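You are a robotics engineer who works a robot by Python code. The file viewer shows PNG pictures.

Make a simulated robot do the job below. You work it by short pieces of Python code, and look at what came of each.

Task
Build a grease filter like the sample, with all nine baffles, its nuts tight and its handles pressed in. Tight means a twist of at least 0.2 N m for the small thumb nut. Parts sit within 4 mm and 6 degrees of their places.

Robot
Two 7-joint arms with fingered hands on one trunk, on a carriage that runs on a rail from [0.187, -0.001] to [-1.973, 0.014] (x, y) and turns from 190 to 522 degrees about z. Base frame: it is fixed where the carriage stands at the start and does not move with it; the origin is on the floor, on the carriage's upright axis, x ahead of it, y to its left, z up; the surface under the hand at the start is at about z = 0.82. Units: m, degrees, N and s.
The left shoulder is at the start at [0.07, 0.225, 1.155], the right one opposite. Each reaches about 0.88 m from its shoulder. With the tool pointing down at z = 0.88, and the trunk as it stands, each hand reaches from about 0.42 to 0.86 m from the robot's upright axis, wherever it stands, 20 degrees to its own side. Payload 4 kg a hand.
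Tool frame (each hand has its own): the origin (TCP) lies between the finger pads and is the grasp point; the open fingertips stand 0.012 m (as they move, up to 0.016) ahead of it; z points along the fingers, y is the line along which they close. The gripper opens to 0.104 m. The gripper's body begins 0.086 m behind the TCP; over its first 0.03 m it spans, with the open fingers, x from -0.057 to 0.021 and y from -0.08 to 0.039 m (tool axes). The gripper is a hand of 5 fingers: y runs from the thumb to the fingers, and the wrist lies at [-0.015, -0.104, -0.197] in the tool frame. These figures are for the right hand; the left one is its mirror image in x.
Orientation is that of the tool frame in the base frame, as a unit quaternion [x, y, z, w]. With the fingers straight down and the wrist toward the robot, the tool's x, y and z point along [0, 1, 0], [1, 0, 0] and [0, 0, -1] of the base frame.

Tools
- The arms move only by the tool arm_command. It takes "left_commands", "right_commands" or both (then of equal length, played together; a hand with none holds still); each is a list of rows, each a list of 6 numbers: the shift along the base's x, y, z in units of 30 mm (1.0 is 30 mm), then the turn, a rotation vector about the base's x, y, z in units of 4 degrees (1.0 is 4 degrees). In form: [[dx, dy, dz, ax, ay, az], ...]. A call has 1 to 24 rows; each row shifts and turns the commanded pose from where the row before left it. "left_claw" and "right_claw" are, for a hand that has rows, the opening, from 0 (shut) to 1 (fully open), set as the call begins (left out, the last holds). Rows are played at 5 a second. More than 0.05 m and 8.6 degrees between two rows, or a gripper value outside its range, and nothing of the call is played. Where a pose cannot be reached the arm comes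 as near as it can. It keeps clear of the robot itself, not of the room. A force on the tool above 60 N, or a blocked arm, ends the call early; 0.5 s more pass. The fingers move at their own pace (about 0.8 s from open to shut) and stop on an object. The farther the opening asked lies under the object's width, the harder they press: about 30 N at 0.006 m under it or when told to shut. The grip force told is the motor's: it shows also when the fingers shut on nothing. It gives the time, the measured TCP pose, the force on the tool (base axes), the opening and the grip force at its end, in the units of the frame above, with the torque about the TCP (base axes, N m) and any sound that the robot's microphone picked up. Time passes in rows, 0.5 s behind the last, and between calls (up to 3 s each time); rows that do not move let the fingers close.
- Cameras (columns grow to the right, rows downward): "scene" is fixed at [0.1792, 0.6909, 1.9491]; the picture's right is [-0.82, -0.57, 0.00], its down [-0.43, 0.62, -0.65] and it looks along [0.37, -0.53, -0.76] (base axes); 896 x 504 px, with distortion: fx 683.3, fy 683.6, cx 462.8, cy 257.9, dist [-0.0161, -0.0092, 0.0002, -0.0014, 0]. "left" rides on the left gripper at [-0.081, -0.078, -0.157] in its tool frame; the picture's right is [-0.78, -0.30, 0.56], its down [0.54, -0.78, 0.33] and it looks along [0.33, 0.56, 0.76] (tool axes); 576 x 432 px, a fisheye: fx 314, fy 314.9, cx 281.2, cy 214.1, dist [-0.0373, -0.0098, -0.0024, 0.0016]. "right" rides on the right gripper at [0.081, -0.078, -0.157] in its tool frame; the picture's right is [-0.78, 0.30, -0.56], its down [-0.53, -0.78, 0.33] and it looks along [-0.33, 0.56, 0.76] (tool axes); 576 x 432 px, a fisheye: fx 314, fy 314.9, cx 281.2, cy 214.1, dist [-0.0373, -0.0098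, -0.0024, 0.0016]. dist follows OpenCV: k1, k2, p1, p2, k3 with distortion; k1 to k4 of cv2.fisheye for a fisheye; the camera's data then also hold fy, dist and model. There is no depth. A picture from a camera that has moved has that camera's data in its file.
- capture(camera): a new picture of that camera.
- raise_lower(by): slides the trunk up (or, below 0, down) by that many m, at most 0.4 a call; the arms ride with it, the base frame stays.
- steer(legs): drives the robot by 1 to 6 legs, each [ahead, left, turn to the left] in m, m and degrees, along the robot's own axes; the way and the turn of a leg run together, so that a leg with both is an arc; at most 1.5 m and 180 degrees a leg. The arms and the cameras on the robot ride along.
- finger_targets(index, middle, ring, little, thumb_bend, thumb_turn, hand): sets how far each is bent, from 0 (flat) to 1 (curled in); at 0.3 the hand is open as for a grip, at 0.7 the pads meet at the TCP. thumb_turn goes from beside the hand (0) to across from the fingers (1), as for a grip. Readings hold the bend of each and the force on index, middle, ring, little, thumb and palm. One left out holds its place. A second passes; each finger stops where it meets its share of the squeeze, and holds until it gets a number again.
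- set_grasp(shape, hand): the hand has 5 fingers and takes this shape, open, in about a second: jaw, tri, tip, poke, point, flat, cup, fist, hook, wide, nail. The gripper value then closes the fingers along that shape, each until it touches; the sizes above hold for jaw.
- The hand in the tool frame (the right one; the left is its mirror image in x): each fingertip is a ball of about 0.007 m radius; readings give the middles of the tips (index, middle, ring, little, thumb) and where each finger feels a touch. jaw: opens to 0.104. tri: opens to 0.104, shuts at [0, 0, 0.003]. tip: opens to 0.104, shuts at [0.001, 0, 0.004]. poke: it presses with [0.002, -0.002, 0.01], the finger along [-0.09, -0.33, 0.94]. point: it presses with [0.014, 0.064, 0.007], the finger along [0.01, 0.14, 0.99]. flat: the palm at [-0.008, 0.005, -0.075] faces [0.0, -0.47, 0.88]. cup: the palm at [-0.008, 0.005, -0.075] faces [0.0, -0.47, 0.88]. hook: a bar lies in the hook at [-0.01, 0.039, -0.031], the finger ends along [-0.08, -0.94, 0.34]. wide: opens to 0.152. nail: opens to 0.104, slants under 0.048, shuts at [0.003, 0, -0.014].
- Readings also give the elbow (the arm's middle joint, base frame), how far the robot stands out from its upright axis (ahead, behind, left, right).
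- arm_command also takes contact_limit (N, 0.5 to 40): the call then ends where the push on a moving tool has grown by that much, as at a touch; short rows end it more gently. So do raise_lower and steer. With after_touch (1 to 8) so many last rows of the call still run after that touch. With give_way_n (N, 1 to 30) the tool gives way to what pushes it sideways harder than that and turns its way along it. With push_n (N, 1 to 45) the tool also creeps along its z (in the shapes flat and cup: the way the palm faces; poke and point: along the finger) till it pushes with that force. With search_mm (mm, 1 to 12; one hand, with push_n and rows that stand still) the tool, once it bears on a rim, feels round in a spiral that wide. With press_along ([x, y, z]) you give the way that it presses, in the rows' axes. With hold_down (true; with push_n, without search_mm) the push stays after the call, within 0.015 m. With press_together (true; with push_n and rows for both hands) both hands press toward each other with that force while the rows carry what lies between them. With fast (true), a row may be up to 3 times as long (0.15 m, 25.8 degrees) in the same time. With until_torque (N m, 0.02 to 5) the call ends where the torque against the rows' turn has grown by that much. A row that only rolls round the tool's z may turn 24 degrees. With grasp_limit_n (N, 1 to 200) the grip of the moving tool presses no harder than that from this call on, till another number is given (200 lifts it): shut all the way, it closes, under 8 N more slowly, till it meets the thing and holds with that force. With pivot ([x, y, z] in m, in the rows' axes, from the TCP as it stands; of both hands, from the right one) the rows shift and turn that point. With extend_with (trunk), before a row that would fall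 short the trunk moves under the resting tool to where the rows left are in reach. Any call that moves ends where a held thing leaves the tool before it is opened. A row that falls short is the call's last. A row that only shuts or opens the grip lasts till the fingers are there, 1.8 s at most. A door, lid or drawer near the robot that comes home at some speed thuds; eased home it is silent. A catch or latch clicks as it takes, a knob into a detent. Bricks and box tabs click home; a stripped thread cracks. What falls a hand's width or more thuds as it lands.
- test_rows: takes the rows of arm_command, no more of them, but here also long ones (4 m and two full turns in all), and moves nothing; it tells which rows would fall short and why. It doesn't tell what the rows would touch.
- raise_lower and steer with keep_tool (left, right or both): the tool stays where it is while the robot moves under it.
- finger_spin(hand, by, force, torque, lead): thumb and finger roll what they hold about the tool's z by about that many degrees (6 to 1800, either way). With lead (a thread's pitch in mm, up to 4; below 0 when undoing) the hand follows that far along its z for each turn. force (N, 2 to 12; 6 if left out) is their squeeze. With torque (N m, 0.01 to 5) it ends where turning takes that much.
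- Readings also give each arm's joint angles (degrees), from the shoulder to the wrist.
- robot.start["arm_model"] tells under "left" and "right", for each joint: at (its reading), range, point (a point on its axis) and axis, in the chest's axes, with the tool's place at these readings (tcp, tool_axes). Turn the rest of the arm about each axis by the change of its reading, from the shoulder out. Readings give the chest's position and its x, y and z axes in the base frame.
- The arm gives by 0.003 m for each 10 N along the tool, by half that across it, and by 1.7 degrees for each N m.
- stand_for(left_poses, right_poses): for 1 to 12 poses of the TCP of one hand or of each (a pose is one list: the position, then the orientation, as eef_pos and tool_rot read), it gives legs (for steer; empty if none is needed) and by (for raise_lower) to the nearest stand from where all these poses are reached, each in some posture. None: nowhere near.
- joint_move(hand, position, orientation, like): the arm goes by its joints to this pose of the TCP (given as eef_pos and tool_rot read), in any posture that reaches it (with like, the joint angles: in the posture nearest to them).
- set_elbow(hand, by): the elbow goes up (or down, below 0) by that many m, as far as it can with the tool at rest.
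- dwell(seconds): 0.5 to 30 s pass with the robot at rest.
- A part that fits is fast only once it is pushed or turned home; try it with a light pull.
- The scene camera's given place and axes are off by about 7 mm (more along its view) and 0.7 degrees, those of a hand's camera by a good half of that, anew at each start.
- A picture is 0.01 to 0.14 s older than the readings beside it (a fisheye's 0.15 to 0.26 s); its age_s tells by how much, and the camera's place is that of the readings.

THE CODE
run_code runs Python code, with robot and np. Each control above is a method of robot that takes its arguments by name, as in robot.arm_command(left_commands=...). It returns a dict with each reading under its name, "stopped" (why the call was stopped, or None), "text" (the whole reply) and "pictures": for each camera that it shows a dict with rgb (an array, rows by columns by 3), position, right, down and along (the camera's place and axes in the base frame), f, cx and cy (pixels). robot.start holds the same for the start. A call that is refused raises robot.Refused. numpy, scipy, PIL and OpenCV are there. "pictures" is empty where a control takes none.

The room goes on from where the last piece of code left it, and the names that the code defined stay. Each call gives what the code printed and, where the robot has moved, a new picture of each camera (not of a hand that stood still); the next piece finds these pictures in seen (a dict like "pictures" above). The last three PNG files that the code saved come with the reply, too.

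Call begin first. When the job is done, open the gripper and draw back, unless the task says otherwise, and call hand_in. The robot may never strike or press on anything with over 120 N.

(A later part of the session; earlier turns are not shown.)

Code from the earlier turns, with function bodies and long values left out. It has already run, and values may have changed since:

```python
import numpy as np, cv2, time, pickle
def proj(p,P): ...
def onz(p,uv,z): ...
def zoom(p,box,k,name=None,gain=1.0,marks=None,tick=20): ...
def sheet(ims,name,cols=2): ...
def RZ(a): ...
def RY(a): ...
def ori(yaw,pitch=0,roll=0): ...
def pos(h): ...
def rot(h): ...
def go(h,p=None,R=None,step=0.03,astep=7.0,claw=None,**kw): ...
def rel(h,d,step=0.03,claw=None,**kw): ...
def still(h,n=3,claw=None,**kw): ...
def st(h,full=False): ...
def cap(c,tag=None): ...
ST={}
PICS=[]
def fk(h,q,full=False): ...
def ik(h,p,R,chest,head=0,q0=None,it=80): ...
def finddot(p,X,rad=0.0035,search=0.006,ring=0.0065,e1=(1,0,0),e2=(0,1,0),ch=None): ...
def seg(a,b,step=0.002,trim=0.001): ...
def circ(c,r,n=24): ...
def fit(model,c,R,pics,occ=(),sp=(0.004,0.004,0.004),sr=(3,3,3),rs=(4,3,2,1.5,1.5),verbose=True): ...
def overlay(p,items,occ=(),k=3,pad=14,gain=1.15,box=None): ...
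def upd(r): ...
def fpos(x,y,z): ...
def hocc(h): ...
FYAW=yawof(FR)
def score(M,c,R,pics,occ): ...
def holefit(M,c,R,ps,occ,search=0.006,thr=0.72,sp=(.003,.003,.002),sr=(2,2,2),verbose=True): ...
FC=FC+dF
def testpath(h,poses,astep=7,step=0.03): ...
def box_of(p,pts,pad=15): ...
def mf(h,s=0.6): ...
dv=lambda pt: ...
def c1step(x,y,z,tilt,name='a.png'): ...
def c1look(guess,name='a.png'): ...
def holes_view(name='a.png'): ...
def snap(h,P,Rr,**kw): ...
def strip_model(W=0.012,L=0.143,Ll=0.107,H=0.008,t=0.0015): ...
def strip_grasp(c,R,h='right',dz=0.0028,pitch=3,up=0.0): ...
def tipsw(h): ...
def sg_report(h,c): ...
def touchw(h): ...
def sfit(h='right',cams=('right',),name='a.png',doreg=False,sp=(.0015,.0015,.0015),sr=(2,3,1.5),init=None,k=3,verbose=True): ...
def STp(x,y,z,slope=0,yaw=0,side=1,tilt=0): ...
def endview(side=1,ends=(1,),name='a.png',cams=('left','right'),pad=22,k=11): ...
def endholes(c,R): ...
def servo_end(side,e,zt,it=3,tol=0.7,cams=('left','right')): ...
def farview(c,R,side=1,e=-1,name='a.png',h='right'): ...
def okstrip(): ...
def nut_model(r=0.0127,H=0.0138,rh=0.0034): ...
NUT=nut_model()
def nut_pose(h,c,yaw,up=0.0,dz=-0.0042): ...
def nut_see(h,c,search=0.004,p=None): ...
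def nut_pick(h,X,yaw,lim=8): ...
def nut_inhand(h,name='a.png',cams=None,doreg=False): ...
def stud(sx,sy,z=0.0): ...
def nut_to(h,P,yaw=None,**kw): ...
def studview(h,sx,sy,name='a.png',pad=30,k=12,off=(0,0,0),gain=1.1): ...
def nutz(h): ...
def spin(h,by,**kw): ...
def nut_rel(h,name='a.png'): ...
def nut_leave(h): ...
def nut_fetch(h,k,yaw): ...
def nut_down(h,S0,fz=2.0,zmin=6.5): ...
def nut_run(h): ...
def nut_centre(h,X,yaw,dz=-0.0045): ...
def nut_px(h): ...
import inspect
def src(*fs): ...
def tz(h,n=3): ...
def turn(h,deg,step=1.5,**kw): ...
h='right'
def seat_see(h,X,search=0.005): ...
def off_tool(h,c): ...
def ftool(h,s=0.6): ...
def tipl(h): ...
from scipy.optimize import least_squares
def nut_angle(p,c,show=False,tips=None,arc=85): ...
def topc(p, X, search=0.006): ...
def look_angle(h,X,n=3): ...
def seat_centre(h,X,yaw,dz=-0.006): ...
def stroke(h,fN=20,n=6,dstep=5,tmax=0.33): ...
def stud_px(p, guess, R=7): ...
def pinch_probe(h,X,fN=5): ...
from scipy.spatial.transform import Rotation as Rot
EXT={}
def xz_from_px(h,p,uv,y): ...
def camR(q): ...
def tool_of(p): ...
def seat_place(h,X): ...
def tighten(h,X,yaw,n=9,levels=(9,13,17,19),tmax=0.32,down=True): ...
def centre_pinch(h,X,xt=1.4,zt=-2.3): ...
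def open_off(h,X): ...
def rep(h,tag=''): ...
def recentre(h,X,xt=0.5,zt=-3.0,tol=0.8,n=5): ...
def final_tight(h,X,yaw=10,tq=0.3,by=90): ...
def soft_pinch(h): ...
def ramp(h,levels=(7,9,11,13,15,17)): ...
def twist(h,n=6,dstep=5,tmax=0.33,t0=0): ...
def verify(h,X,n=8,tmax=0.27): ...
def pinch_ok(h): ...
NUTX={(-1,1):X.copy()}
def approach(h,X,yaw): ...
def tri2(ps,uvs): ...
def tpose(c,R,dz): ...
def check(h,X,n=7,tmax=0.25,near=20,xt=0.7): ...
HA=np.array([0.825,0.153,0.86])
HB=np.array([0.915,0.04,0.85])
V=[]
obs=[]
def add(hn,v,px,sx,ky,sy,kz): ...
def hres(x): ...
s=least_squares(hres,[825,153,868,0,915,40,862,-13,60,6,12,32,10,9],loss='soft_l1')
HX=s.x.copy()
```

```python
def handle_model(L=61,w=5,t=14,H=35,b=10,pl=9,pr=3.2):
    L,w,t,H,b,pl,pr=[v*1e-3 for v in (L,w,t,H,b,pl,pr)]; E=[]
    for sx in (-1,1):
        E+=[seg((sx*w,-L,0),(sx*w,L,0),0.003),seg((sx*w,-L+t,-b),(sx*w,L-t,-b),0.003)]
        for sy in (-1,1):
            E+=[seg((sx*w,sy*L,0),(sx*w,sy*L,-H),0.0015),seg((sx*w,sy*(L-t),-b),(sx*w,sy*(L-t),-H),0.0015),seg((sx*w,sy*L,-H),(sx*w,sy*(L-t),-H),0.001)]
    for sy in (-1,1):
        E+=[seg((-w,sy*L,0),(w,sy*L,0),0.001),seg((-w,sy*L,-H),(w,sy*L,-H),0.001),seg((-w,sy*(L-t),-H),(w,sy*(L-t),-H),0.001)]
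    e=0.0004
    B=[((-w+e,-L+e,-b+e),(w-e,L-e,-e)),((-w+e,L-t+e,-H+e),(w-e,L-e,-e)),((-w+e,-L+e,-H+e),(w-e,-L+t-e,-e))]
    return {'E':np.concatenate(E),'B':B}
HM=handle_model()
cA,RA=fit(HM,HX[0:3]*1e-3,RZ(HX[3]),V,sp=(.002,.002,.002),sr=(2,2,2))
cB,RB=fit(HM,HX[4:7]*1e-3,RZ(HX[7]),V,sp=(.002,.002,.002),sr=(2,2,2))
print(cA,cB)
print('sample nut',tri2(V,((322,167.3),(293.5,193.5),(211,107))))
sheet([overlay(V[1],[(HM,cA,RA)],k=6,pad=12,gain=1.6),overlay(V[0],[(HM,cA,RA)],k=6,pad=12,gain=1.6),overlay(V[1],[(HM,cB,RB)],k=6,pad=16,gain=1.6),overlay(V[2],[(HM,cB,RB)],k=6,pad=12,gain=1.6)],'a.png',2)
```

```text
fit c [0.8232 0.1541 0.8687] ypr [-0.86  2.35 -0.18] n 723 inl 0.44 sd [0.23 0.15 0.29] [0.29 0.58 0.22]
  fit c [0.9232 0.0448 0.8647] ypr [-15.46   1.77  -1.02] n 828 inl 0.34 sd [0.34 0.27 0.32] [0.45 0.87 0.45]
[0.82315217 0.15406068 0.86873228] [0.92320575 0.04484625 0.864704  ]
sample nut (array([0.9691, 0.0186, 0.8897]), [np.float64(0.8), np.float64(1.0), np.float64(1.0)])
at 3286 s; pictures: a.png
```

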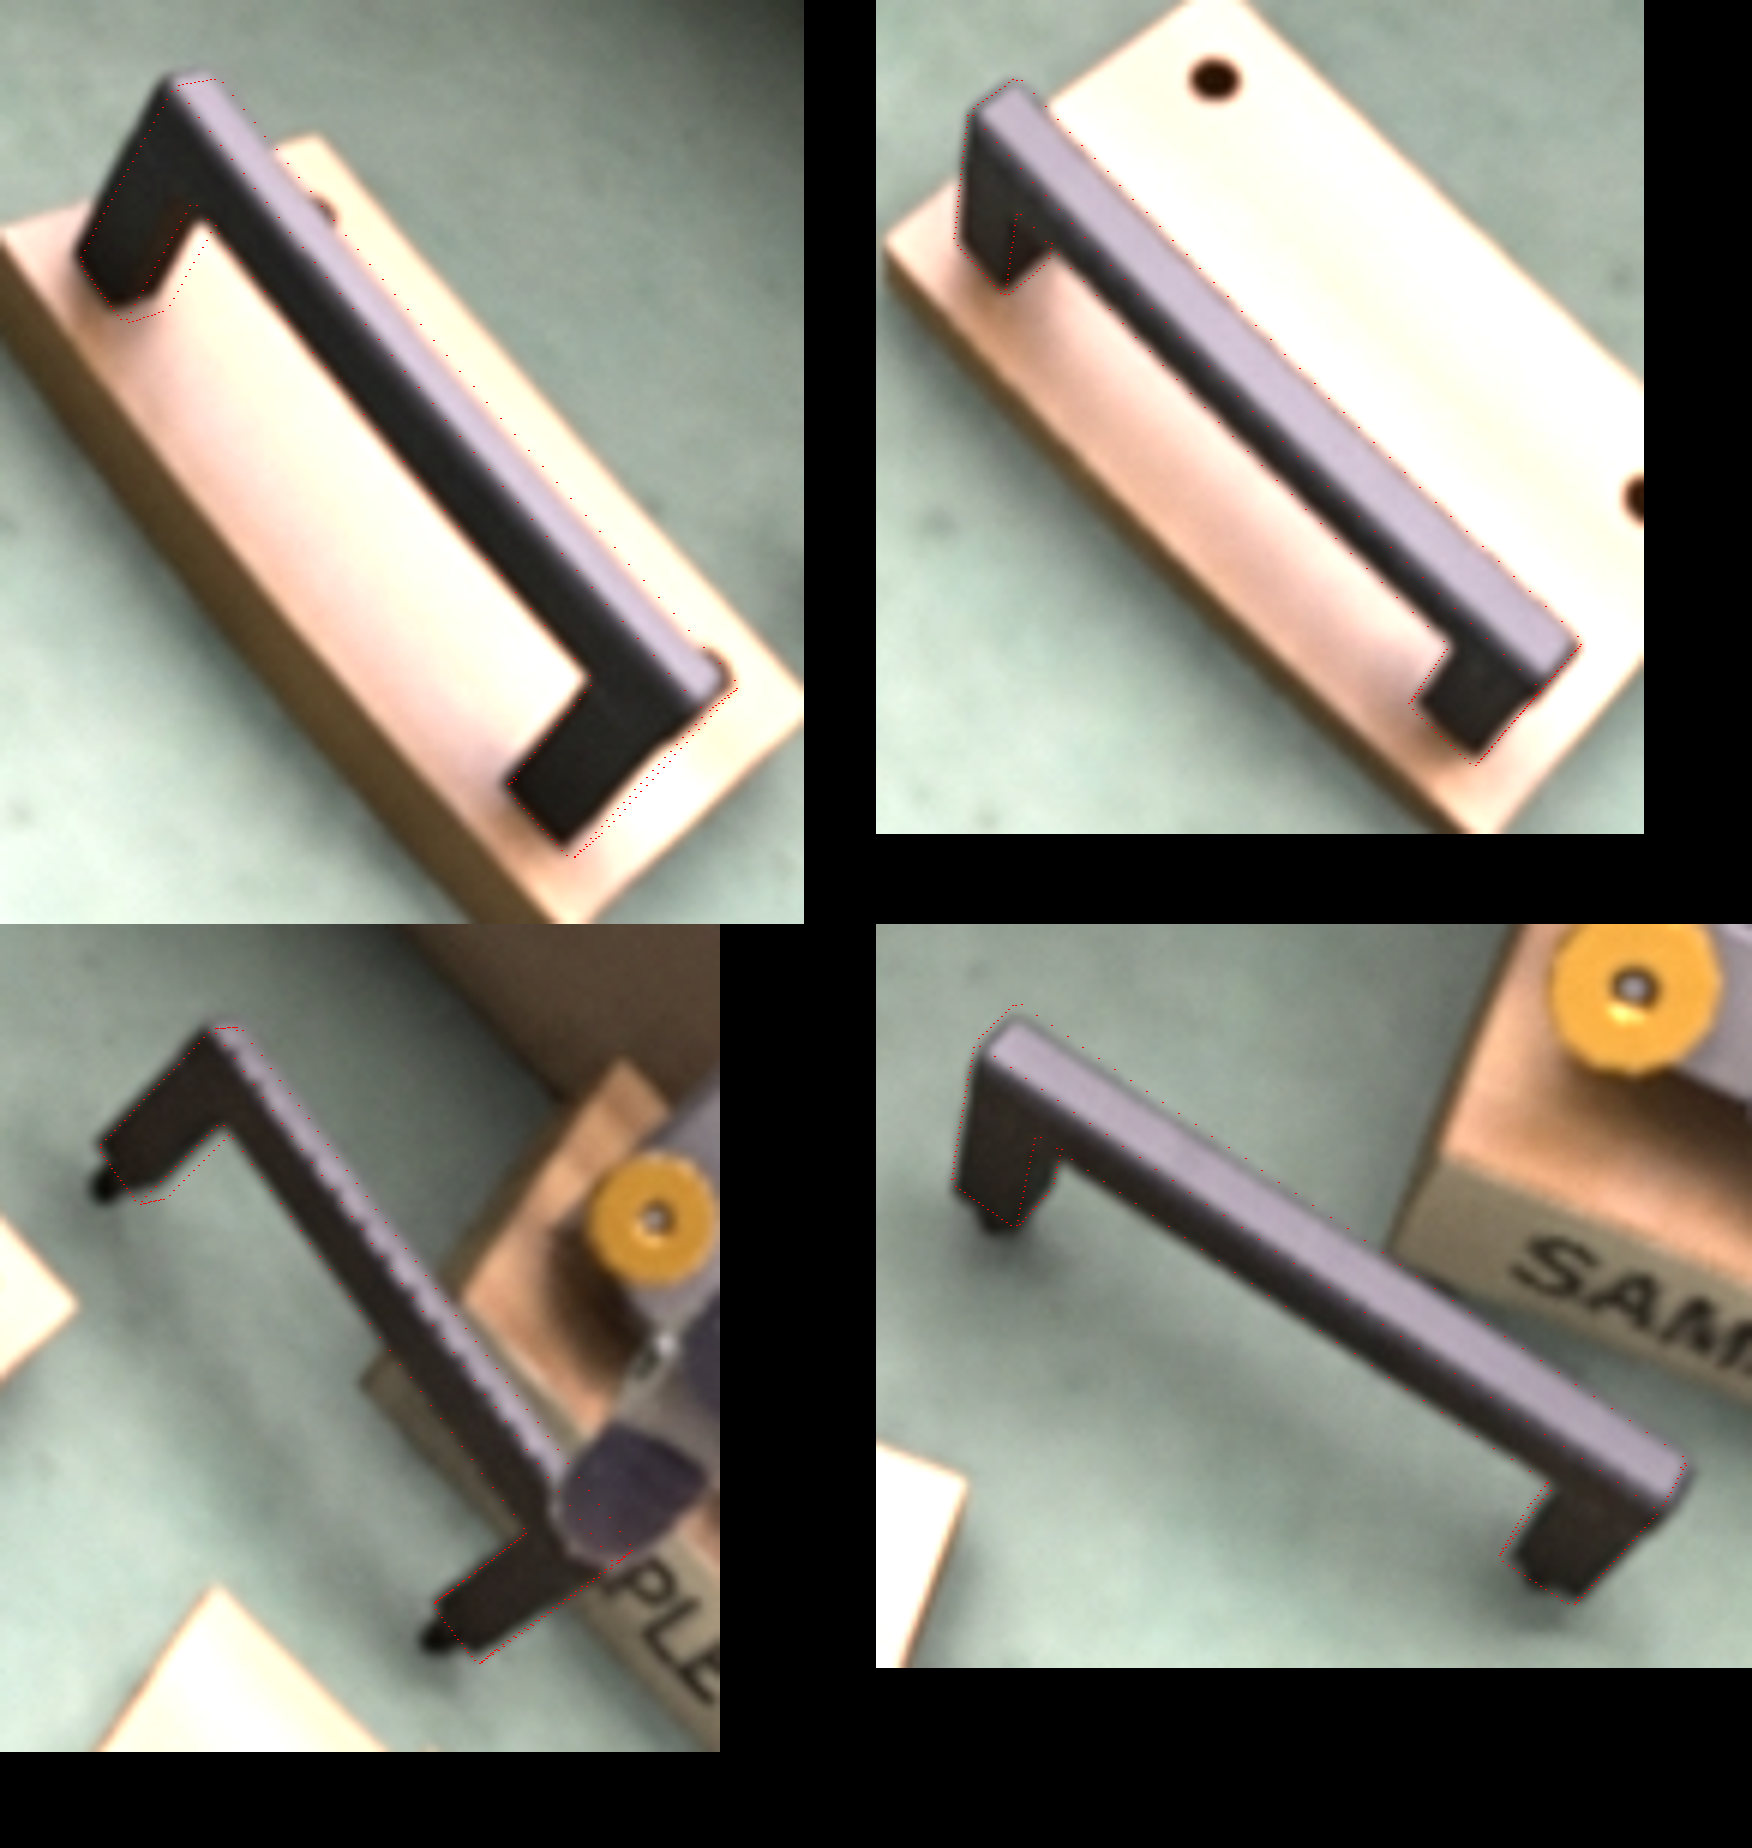

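```python
cA=np.array([0.8223,0.1544,0.8693]); RA=RZ(-0.8); cB=np.array([0.9228,0.0443,0.8643]); RB=RZ(-14.3)
go(h,np.array([0.80,0.05,0.96]),ori(0,0),step=0.02)
upd(robot.set_grasp(shape='tri',hand=h)); still(h,5,claw=0.028/0.104,grasp_limit_n=8); st(h,True)
print(testpath(h,[(cA+[0,0,0.05],ori(-0.8,0)),(cA+[0,0,-0.002],ori(-0.8,0))])[:400])
r=go(h,cA+[0,0,0.06],ori(-0.8,0),step=0.02); r=go(h,cA+[0,0,0.02],ori(-0.8,0),step=0.008,contact_limit=2); still(h,2); st(h,True)
def tocc(h,idx=(0,1,4)):
    T=tipsw(h); return [(T[i],np.eye(3),[((-.009,-.009,-.009),(.009,.009,.03))]) for i in idx]
p=cap(h); c,R=fit(HM,cA,RA,[p],occ=tocc(h),sp=(.003,.003,.0005),sr=(1,1,1))
sheet([overlay(p,[(HM,c,R)],occ=tocc(h),k=7,pad=25,gain=1.5)],'a.png',1)
```

```text
right pos [0.8007 0.0472 0.9586] ypr [-0.   0.2  0.1] F [-0.4, -0.3, -0.1] T [-0.01, -0.02, 0.02] w 0.0284 gf 0.1 ff [0.0, 0.0, 0.1, 0.0, 0.0, 0.0]
   j [58.5, 3.6, -57.1, 84.3, 19.7, -93.0, 56.1] elbow [0.5471, -0.2325, 1.0437] chest [0.1805, -0.0008, 1.2128] 
   tips [[0.0085, 0.0218, 0.0036], [-0.0087, 0.0205, 0.0035], [-0.0251, -0.0075, -0.0551], [-0.0367, -0.0079, -0.0627], [0.0, -0.0209, 0.0027]] [0.59, 0.59, 0.95, 0.96, 0.59, 1.0]
every row is in reach
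right fingertips at the last pose, as now bent (base frame): [[0.842, 0.165, 0.864], [0.842, 0.147, 0.864], [0.814, 0.131, 0.923], [0.813, 0.12, 0.93], [0.8, 0.156, 0.865]]
right pos [0.8241 0.1546 0.8876] ypr [-0.6 -0.2  0.2] F [-0.8, 0.2, 0.6] T [-0.01, -0.02, -0.01] w 0.0284 gf 0.1 ff [0.1, 0.1, 0.1, 0.0, 0.1, 0.1]
   j [72.2, -11.6, -84.7, 52.8, 36.1, -72.1, 71.6] elbow [0.5654, -0.1393, 1.1131] chest [0.1805, 0.0002, 1.2118] 
   tips [[0.0085, 0.0218, 0.0036], [-0.0087, 0.0205, 0.0035], [-0.0251, -0.0075, -0.0551], [-0.0367, -0.0079, -0.0627], [0.0, -0.0209, 0.0027]] [0.59, 0.59, 0.95, 0.96, 0.59, 1.0]
  fit c [0.8219 0.1541 0.8694] ypr [-0.52  0.69 -0.35] n 152 inl 0.62 sd [0.41 0.26 0.49] [0.64 0.7  0.55]
at 3295 s; pictures: scene, right, a.png
```

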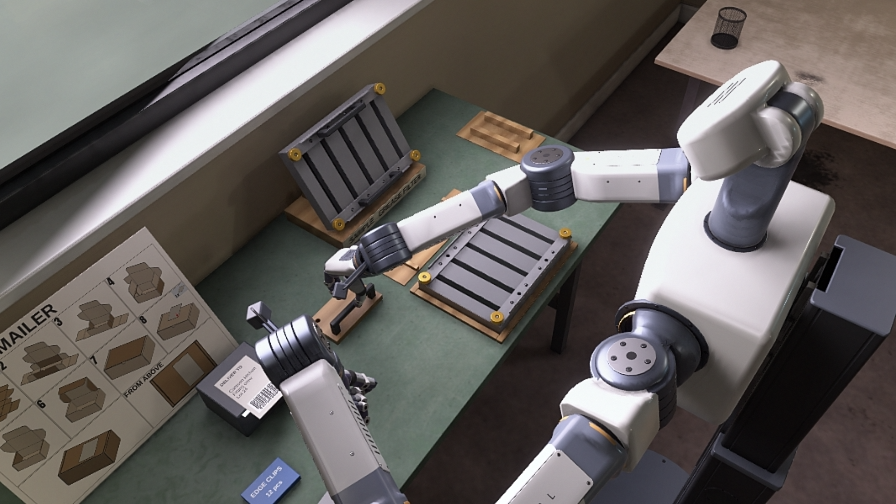

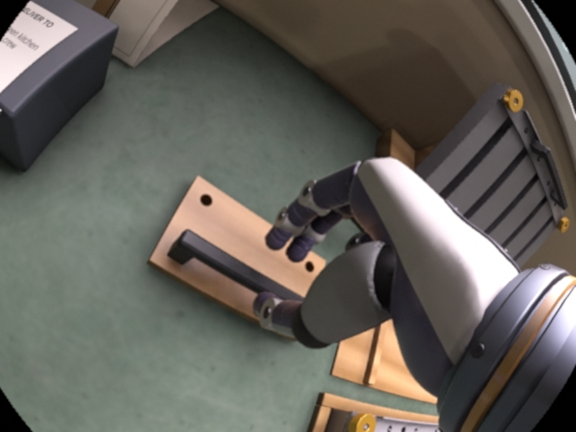

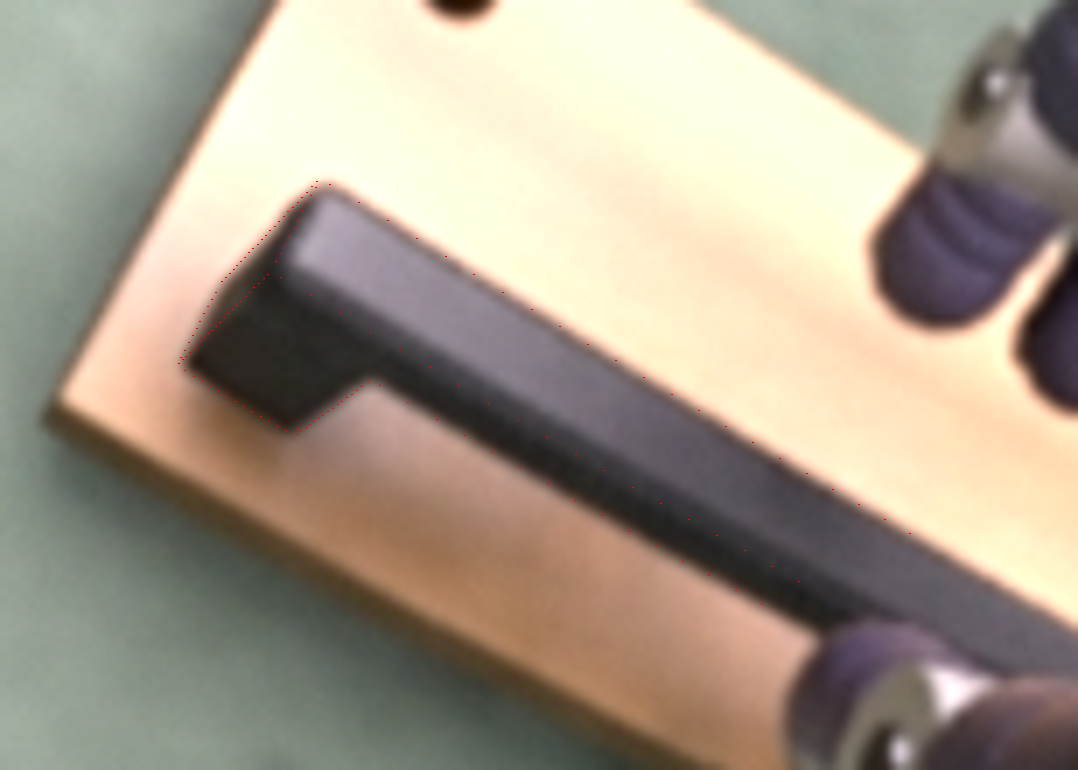

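```python
def rep3(h,tag=''):
    f=np.round(mf(h,0.5),1); T=np.round(np.array(ST[h+'_fingertips'])*1e3,1); ff=ST[h+'_finger forces']
    print(tag,'w',ST[h+'_gripper_width'],'tips',T[0],T[1],T[4],'ff',ff[0],ff[1],ff[4],'F',f,'T',ST[h+'_wrist_torque'])
cA=np.array([0.8221,0.1542,0.8693])
r=go(h,cA+[0,0,-0.0018],ori(-0.7,0),step=0.003,contact_limit=2); print(r['stopped']); still(h,2)
p=cap(h); P,Rt=tool_of(p); c,R=fit(HM,cA,RA,[p],occ=tocc(h),sp=(.003,.003,.0005),sr=(1,1,1)); print('handle in tool',np.round(Rt.T@(c-P)*1e3,1))
for w in (0.018,0.014,0.0105,0.007,0.003):
    still(h,4,claw=w/0.104,grasp_limit_n=8); rep3(h,w)
still(h,4,claw=0,grasp_limit_n=12); rep3(h)
```

```text
None
  fit c [0.8215 0.1546 0.8694] ypr [-0.5   0.59 -0.42] n 156 inl 0.63 sd [0.37 0.25 0.49] [0.61 0.71 0.48]
handle in tool [-0.5 -0.7 -1.8]
0.018 w 0.0177 tips [ 8.5 15.4  3.6] [-8.4 15.5  4.2] [  0.5 -17.5   3.7] ff 0.0 0.0 0.0 F [ 0.1  0.4 -0.2] T [0.02, -0.02, 0.01]
0.014 w 0.0144 tips [ 9.4 14.9  4.1] [-9.1 14.4  4.3] [ -0.4 -14.9   2.9] ff 0.1 0.1 0.0 F [-0.2  0.2 -0.4] T [0.03, -0.02, 0.0]
0.0105 w 0.0128 tips [ 9.4 13.2  4.1] [-7.5 12.7  2.1] [ 0.1 -9.6  2.5] ff 2.7 2.9 5.4 F [-0.1 -0.  -0.5] T [-0.02, 0.01, -0.04]
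0.007 w 0.0119 tips [ 8.7 12.8  3.7] [-9.6 13.1  2.8] [ 0.1 -9.6  2.5] ff 3.4 2.9 6.4 F [-0.2 -0.2 -0.1] T [-0.03, -0.02, 0.01]
0.003 w 0.0119 tips [ 8.7 12.8  3.7] [-9.6 13.1  2.8] [ 0.1 -9.6  2.5] ff 3.3 2.8 6.3 F [0.4 0.2 0.3] T [0.0, -0.04, -0.02]
 w 0.0113 tips [ 9.1 11.8  4.1] [-9.1 11.9  2.3] [ 0.1 -9.6  2.5] ff 4.5 4.6 9.1 F [-0.5  0.1 -0. ] T [0.02, -0.01, 0.01]
at 3308 s; pictures: scene, right
```

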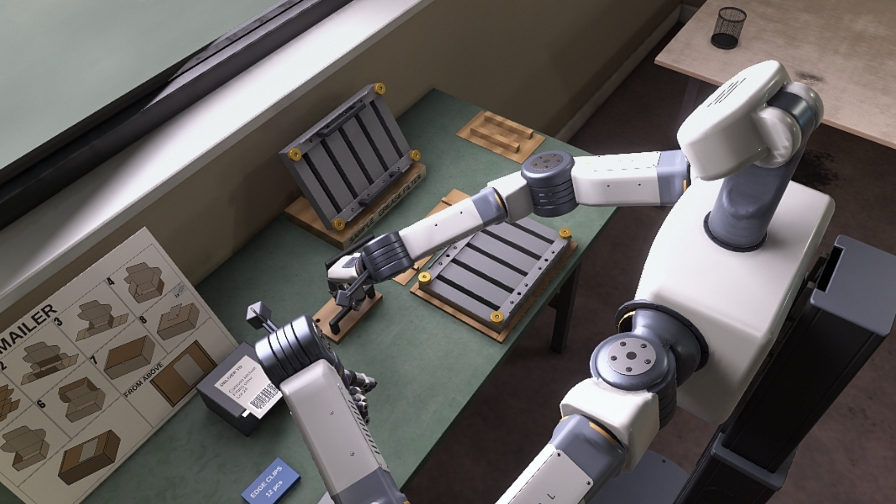

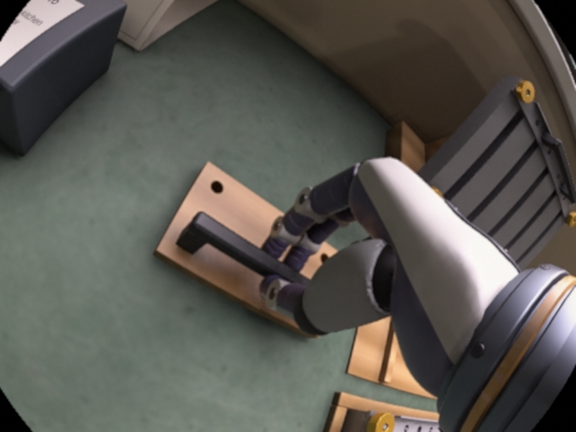

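```python
p0=cap(h); P,Rt=tool_of(p0); c,R=fit(HM,cA,RA,[p0],occ=tocc(h),sp=(.003,.003,.0005),sr=(1,1,1)); HREL=(Rt.T@(c-P),Rt.T@R); print(np.round(HREL[0]*1e3,1))
for i in range(4):
    r=rel(h,[0,0,0.004],step=0.001,contact_limit=3); rep3(h,r['stopped'])
    if r['stopped']: break
p=cap(h); P,Rt=tool_of(p); c,R=fit(HM,P+Rt@HREL[0],Rt@HREL[1],[p],occ=tocc(h),sp=(.002,.002,.001),sr=(2,2,2)); print(np.round(Rt.T@(c-P)*1e3,1))
sheet([overlay(p,[(HM,c,R)],occ=tocc(h),k=7,pad=25,gain=1.5)],'a.png',1)
```

```text
fit c [0.8232 0.1545 0.8694] ypr [-1.04  0.38 -0.04] n 139 inl 0.44 sd [0.55 0.28 0.49] [0.63 0.9  0.67]
[-0.6  1.  -1.9]
None w 0.0113 tips [ 9.1 11.8  4.1] [-9.1 11.9  2.3] [ 0.1 -9.6  2.5] ff 4.5 4.6 9.0 F [ 0.1 -0.5 -0.1] T [0.0, -0.02, 0.02]
None w 0.0113 tips [ 9.1 11.8  4.1] [-9.1 11.9  2.3] [ 0.1 -9.6  2.5] ff 4.5 4.6 9.0 F [-0.1 -0.  -0.4] T [-0.03, 0.04, -0.05]
None w 0.0118 tips [ 8.2 12.7  3.4] [-9.1 11.9  2.3] [ 0.1 -9.6  2.5] ff 5.4 4.3 9.5 F [-0.  0. -0.] T [0.01, -0.01, 0.01]
None w 0.0118 tips [ 8.2 12.7  3.4] [-9.1 11.9  2.3] [ 0.1 -9.6  2.5] ff 5.4 4.2 9.5 F [ 0.2 -0.  -0.5] T [0.01, 0.01, 0.0]
  fit c [0.8234 0.1539 0.8867] ypr [-1.49  1.89 -0.98] n 139 inl 0.49 sd [0.69 0.32 0.93] [0.73 1.25 0.82]
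[-0.3  1.1 -2.1]
at 3315 s; pictures: scene, right, a.png
```

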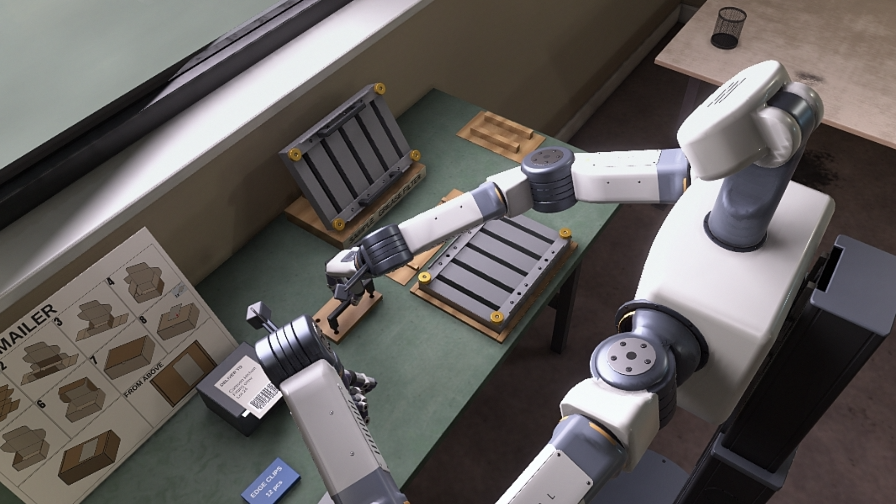

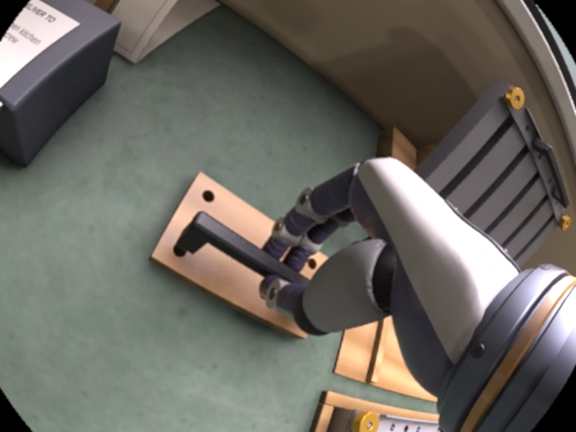

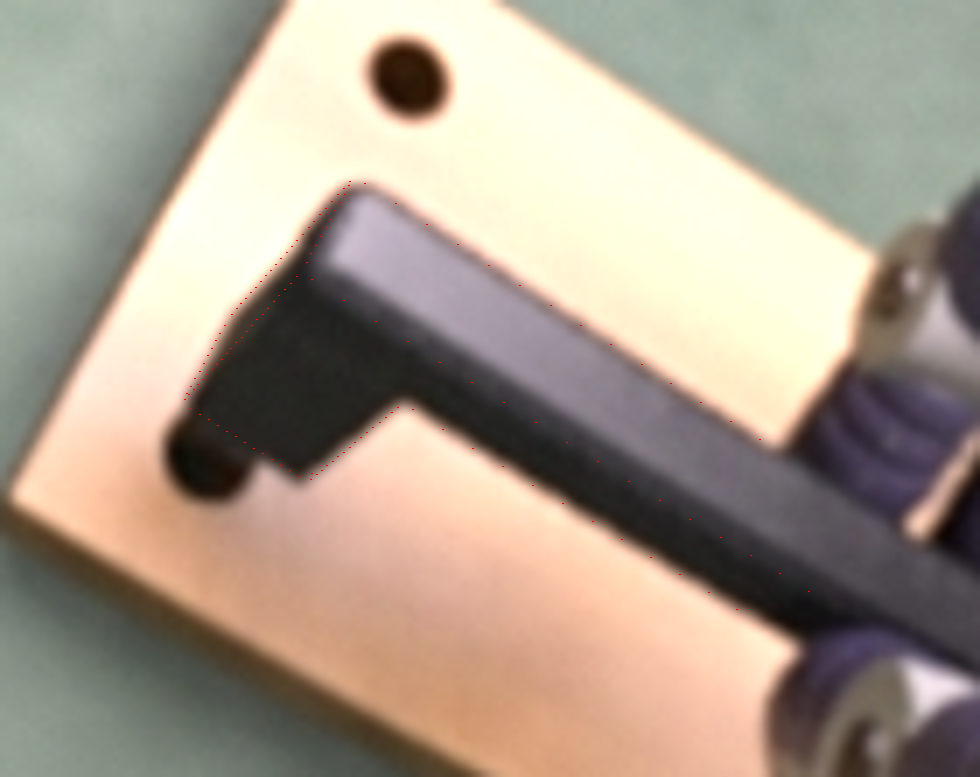

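```python
HREL=(np.array([-0.0004,0.001,-0.002]),HREL[1])
def hto(h,c,R,**kw):
    Rt=R@HREL[1].T; return go(h,c-Rt@HREL[0],Rt,**kw)
rel(h,[0,0,0.06],step=0.012)
r=hto(h,np.array([0.70,-0.05,0.95]),RZ(-0.4),step=0.025); print(r['stopped'])
upd(robot.raise_lower(by=0.09,keep_tool='both'))
r=hto(h,fpos(-0.088,0,0.075),RZ(FYAW),step=0.02); print(r['stopped']); still(h,2); st(h,True); rep3(h)
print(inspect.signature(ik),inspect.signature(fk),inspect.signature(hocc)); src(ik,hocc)
```

```text
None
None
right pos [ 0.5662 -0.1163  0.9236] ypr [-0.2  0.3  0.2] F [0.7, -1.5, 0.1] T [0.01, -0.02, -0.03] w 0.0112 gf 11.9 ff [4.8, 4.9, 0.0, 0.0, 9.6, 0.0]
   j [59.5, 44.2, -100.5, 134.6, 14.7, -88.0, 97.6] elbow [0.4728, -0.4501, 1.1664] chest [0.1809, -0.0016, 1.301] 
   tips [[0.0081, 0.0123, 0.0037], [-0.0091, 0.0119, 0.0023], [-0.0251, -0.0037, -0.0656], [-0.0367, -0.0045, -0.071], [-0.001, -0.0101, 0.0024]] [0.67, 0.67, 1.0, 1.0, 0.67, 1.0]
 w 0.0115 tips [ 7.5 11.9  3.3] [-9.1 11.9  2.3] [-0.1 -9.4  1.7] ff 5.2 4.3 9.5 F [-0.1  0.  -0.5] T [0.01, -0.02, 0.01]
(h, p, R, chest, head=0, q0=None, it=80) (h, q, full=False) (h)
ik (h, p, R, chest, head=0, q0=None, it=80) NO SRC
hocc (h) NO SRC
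at 3324 s; pictures: scene, right
```

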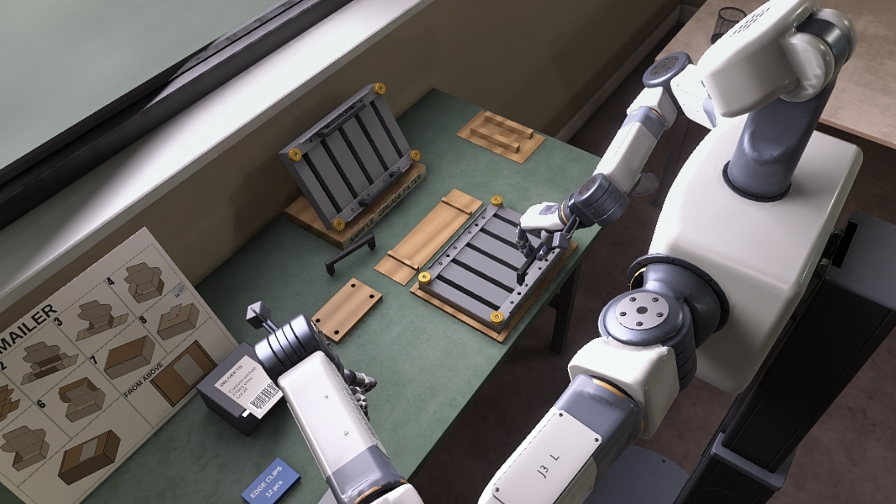

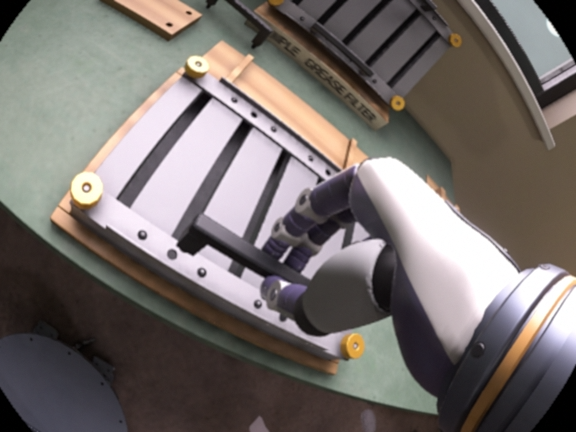

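```python
ch=np.array(ST['chest position']); o=ik('left',pos('left'),rot('left'),ch,q0=np.array(ST['left_joint angles'])); print(o)
print(fk('left',np.array(ST['left_joint angles']),full=True)); print(ST['left_elbow'],pos('left'))
```

```text
(array([ 68.59082018,  88.13876374, -71.22132874, 111.94649119,
       102.91849115, -84.38817577, 102.77555395]), np.float64(1.8219923882986834e-16), np.float64(30.611824231856517), array([0.28133474, 0.56264193, 1.29603463]))
(array([ 0.40087467,  0.36033649, -0.22090776]), array([[-9.84619847e-01,  1.07524127e-01, -1.37708299e-01],
       [ 1.74712807e-01,  6.08134779e-01, -7.74369886e-01],
       [ 4.81062080e-04, -7.86519207e-01, -6.17566639e-01]]), array([[ 0.07      ,  0.155     ,  0.        ],
       [ 0.07      ,  0.225     ,  0.        ],
       [ 0.07355393,  0.32691505, -0.00131616],
       [ 0.10179205,  0.56400703, -0.00506584],
       [ 0.2033036 ,  0.54068966, -0.00924847],
       [ 0.40197877,  0.45217465, -0.01695508],
       [ 0.39949865,  0.43825389, -0.07016853]]), array([[ 0.        , -1.        ,  0.        ],
       [ 0.33541236,  0.        ,  0.94207141],
       [-0.03459921, -0.9993251 ,  0.01233866],
       [-0.04383791, -0.01084488, -0.99897979],
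       [-0.91282292,  0.40679685,  0.03564614],
       [-0.38599473, -0.88799525,  0.249945  ],
       [ 0.04522946,  0.25247213,  0.96654649]]))
[0.2831, 0.5577, 1.2952] [0.5812 0.3604 1.0795]
at 3324 s; pictures: none, as the robot has not moved
```

```python
def spheres(hh,P,R,elbow=None):
    m=1 if hh=='right' else -1
    S=[((0,0,0),.022),((-0.02*m,0.005,-0.05),.045),((-0.015*m,-0.02,-0.10),.05),((-0.015*m,-0.06,-0.15),.045),((-0.015*m,-0.104,-0.197),.055),((0.084*m,-0.078,-0.157),.028),((0.04*m,-0.09,-0.18),.025)]
    C=[P+R@np.array(c) for c,r in S]; Rr=[r for c,r in S]
    if elbow is not None:
        for t in np.linspace(0.15,1,6): C.append(C[4]*(1-t)+elbow*t); Rr.append(0.055)
    return np.array(C),np.array(Rr)
def obs_search(oh,targets,other,N=60000,seed=0,xmax=0.92,pref=None):
    rng=np.random.default_rng(seed); ch=np.array(ST['chest position']); o,M=EXT[oh]; mid=np.mean(targets,0)
    Co,Ro=other; out=[]
    Rs=Rot.random(N,random_state=seed).as_matrix()
    az=rng.uniform(-180,180,N); el=rng.uniform(22,48,N); D=rng.uniform(0.12,0.25,N)
    pc=dict(PICS[-1] if PICS[-1]['cam']==oh else [q for q in PICS if q['cam']==oh][-1])
    for R,a,e,d in zip(Rs,np.radians(az),np.radians(el),D):
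        if pref is not None and not pref(np.degrees(a),np.degrees(e)): continue
        cp=mid+d*np.array([np.cos(a)*np.cos(e),np.sin(a)*np.cos(e),np.sin(e)]); Mc=R@M
        v=(targets-cp)@Mc
        if (v[:,2]<=0.3*np.linalg.norm(v,axis=1)).any(): continue
        pc.update(position=cp,right=Mc[:,0],down=Mc[:,1],along=Mc[:,2]); uv=proj(pc,targets)
        if oh=='right': uv=np.c_[576-uv[:,0],uv[:,1]]
        if (uv[:,0]>555).any() or (uv[:,0]<40).any() or (uv[:,1]<20).any() or (uv[:,1]>412).any(): continue
        if ((uv[:,0]<320)&(uv[:,1]>135)).any(): continue
        P=cp-R@o; C,Rr=spheres(oh,P,R)
        if (C[:,2]-Rr).min()<0.888 or (C[:,0]+Rr).max()>xmax: continue
        cl=(np.linalg.norm(C[:,None]-Co[None],axis=2)-Rr[:,None]-Ro[None]).min()
        if cl<0.025: continue
        out.append((np.linalg.norm(targets-cp,axis=1).max(),P,R,np.degrees(a),np.degrees(e),cl))
    out.sort(key=lambda t:t[0]); res=[]; q0=np.array(ST[oh+'_joint angles'])
    for d,P,R,a,e,cl in out[:400]:
        q,err,marg,el_=ik(oh,P,R,ch,q0=q0)
        if err>0.002 or marg<6: continue
        C,Rr=spheres(oh,P,R,el_); cl=(np.linalg.norm(C[:,None]-Co[None],axis=2)-Rr[:,None]-Ro[None]).min()
        if cl<0.025 or (C[:,2]-Rr).min()<0.888: continue
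        res.append((d,P,R,a,e,cl,q,marg))
        if len(res)>=12: break
    print(len(out),'candidates')
    for i,(d,P,R,a,e,cl,q,marg) in enumerate(res): print(i,'d %.3f az %.0f el %.0f clear %.3f marg %.0f'%(d,a,e,cl,marg),np.round(P,3),'z',np.round(R[:,2],2),'x',np.round(R[:,0],2),np.round(q))
    return res
tg=np.array([fpos(-0.088,0.054,0.005),fpos(-0.088,-0.054,0.005),fpos(-0.088,0.061,0.05),fpos(-0.088,-0.061,0.05)])
oth=spheres(h,pos(h)-[0,0,0.025],rot(h),np.array(ST['right_elbow']))
OB=obs_search('left',tg,oth,N=300000,pref=lambda a,e:-10<a<75)
```

```text
120 candidates
0 d 0.164 az 29 el 29 clear 0.041 marg 19 [ 0.471 -0.057  0.951] z [-0.81 -0.55  0.23] x [-0.38  0.77  0.51] [ 53.  15. -88.  74. 126. -96. 102.]
1 d 0.193 az 52 el 26 clear 0.040 marg 34 [ 0.463 -0.069  0.944] z [-0.59 -0.79  0.14] x [-0.62  0.57  0.54] [ 44.  25. -79.  89. 117. -81. 119.]
2 d 0.195 az 5 el 41 clear 0.044 marg 19 [ 0.535 -0.024  0.92 ] z [-0.9  -0.21 -0.39] x [-0.41  0.72  0.56] [  75.    5. -108.   72.  112.  -96.  105.]
3 d 0.199 az 59 el 37 clear 0.033 marg 40 [ 0.445 -0.059  0.931] z [-0.65 -0.76 -0.04] x [-0.69  0.56  0.46] [ 49.  27. -86.  98. 109. -75. 124.]
4 d 0.209 az 43 el 41 clear 0.039 marg 34 [ 0.471 -0.051  0.944] z [-0.76 -0.65  0.02] x [-0.61  0.72  0.33] [ 52.  25. -84.  91. 112. -81. 108.]
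5 d 0.212 az 51 el 33 clear 0.044 marg 31 [ 0.465 -0.039  0.949] z [-0.72 -0.69  0.11] x [-0.59  0.68  0.42] [ 49.  27. -82.  91. 117. -84. 110.]
6 d 0.222 az 29 el 27 clear 0.041 marg 15 [ 0.519 -0.027  0.965] z [-0.82 -0.56  0.1 ] x [-0.4   0.7   0.59] [  63.   15.  -94.   70.  129. -100.  105.]
7 d 0.223 az 57 el 39 clear 0.046 marg 38 [ 0.458 -0.032  0.931] z [-0.71 -0.7  -0.08] x [-0.68  0.64  0.36] [ 52.  30. -86.  99. 107. -77. 116.]
8 d 0.224 az 3 el 43 clear 0.038 marg 13 [ 0.565 -0.009  0.944] z [-0.73 -0.03 -0.68] x [-0.64  0.38  0.67] [  86.   -5. -118.   71.  113. -102.  128.]
9 d 0.225 az -5 el 38 clear 0.047 marg 11 [ 0.583 -0.02   0.936] z [-0.82 -0.01 -0.57] x [-0.48  0.56  0.68] [  82.   -7. -116.   61.  110. -104.  109.]
10 d 0.226 az 58 el 35 clear 0.035 marg 40 [ 0.463 -0.051  0.95 ] z [-0.61 -0.79  0.05] x [-0.71  0.57  0.41] [ 46.  30. -80.  98. 112. -75. 119.]
11 d 0.227 az 13 el 40 clear 0.041 marg 11 [ 0.536 -0.018  0.98 ] z [-0.95 -0.3  -0.13] x [-0.31  0.7   0.64] [  77.    6. -107.   67.  128. -104.  101.]
at 3324 s; pictures: none, as the robot has not moved
```

```python
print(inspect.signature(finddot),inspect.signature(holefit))
def hinhand(h,p,sr=(1.5,1.0,1.0),sp=(.002,.002,.0004)):
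    P,Rt=tool_of(p); p['mask']=p.get('mask',True)
    c,R=fit(HM,P+Rt@HREL[0],Rt@HREL[1],[p],occ=tocc(h),sp=sp,sr=sr,verbose=False)
    return c,R,Rt.T@(c-P),Rt.T@R
def eul(R): return np.round(Rot.from_matrix(R).as_euler('ZYX',degrees=True),2)
p=cap(h)
for sr in ((1.5,1.0,1.0),(0.01,0.01,2),(2,0.01,0.01),(0.3,0.3,2)):
    c,R,ct,Rt_=hinhand(h,p,sr=sr); print(sr,np.round(ct*1e3,2),eul(R),np.round((c+R@[0,0.054,-0.044])*1e3,1))
n1=onz(p,stud_px(p,proj(p,NUTX[(-1,1)])),FC[2]+0.018); n2=onz(p,stud_px(p,proj(p,NUTX[(-1,-1)]),R=5),FC[2]+0.018)
print(n1,n2,np.linalg.norm(n1-n2),np.degrees(np.arctan2(-(n1-n2)[0],(n1-n2)[1])))
Hh=fpos(-0.088,0.054,0.0043); print(finddot(p,Hh,rad=0.0036,search=0.003,ring=0.006)[:2],proj(p,Hh))
sheet([overlay(p,[(HM,c,R)],occ=tocc(h),k=9,gain=1.2,box=(130,200,290,310))],'a.png',1)
```

```text
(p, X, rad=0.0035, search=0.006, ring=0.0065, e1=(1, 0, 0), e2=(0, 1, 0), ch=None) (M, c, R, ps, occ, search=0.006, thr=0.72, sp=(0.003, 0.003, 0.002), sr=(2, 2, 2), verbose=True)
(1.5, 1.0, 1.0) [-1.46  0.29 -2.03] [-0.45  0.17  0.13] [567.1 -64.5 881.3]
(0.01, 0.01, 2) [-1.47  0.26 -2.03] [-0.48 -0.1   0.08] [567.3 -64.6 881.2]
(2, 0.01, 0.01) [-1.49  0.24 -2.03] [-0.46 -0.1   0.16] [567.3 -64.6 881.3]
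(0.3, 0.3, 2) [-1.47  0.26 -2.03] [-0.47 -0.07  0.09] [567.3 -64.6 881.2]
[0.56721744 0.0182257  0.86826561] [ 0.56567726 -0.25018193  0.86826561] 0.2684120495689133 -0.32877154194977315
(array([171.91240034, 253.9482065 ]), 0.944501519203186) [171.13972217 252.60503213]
at 3324 s; pictures: a.png
```

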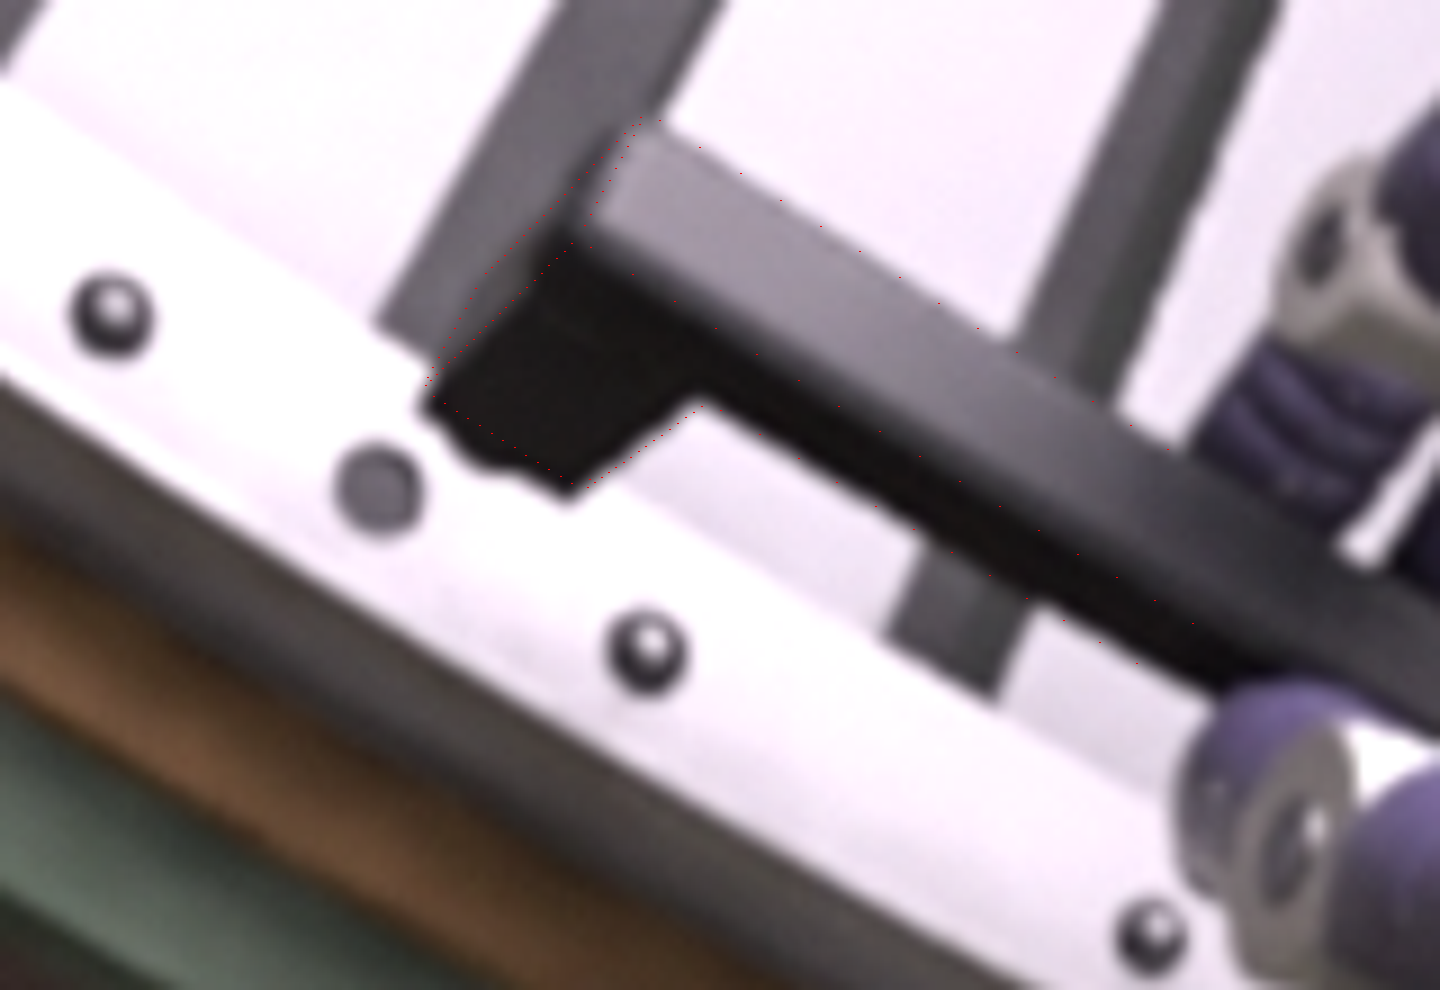

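```python
def tool_pt(p,uv,z):
    P,Rt=tool_of(p); o=EXT[p['cam']][0]; d=Rt.T@(onz(p,uv,P[2]-0.05)-np.array(p['position'])); return o+d*(z-o[2])/d[2]
def tool_px(p,q):
    P,Rt=tool_of(p); return proj(p,P+np.array(q)@Rt.T)
e1=tool_pt(p,(176.0,245.0),0.033); e2=tool_pt(p,(193.0,256.5),0.033); print(e1*1e3,e2*1e3)
t1=tool_pt(p,(194.5,225.0),-0.002); t2=tool_pt(p,(201.5,212.5),-0.002); print(t1*1e3,t2*1e3)
PEG=(e1+e2)/2+[0,0.005,0.009]; print('peg tool',PEG*1e3,tool_px(p,PEG))
P,Rt=tool_of(p)
mk=[P+Rt@(PEG+0.0032*np.array([np.cos(a),np.sin(a),0])) for a in np.arange(0,6.28,0.52)]
zoom(p,(160,205,215,270),18,name='a.png',gain=1.0,marks=mk,tick=5);
```

```text
[59.00324965 -6.07175595 33.        ] [45.57687527 -6.65215308 33.        ]
[59.47636953 -3.66480565 -2.        ] [59.33367731  5.2442161  -2.        ]
peg tool [52.29006246 -1.36195451 42.        ] [183.66998946 247.74006419]
at 3324 s; pictures: a.png
```

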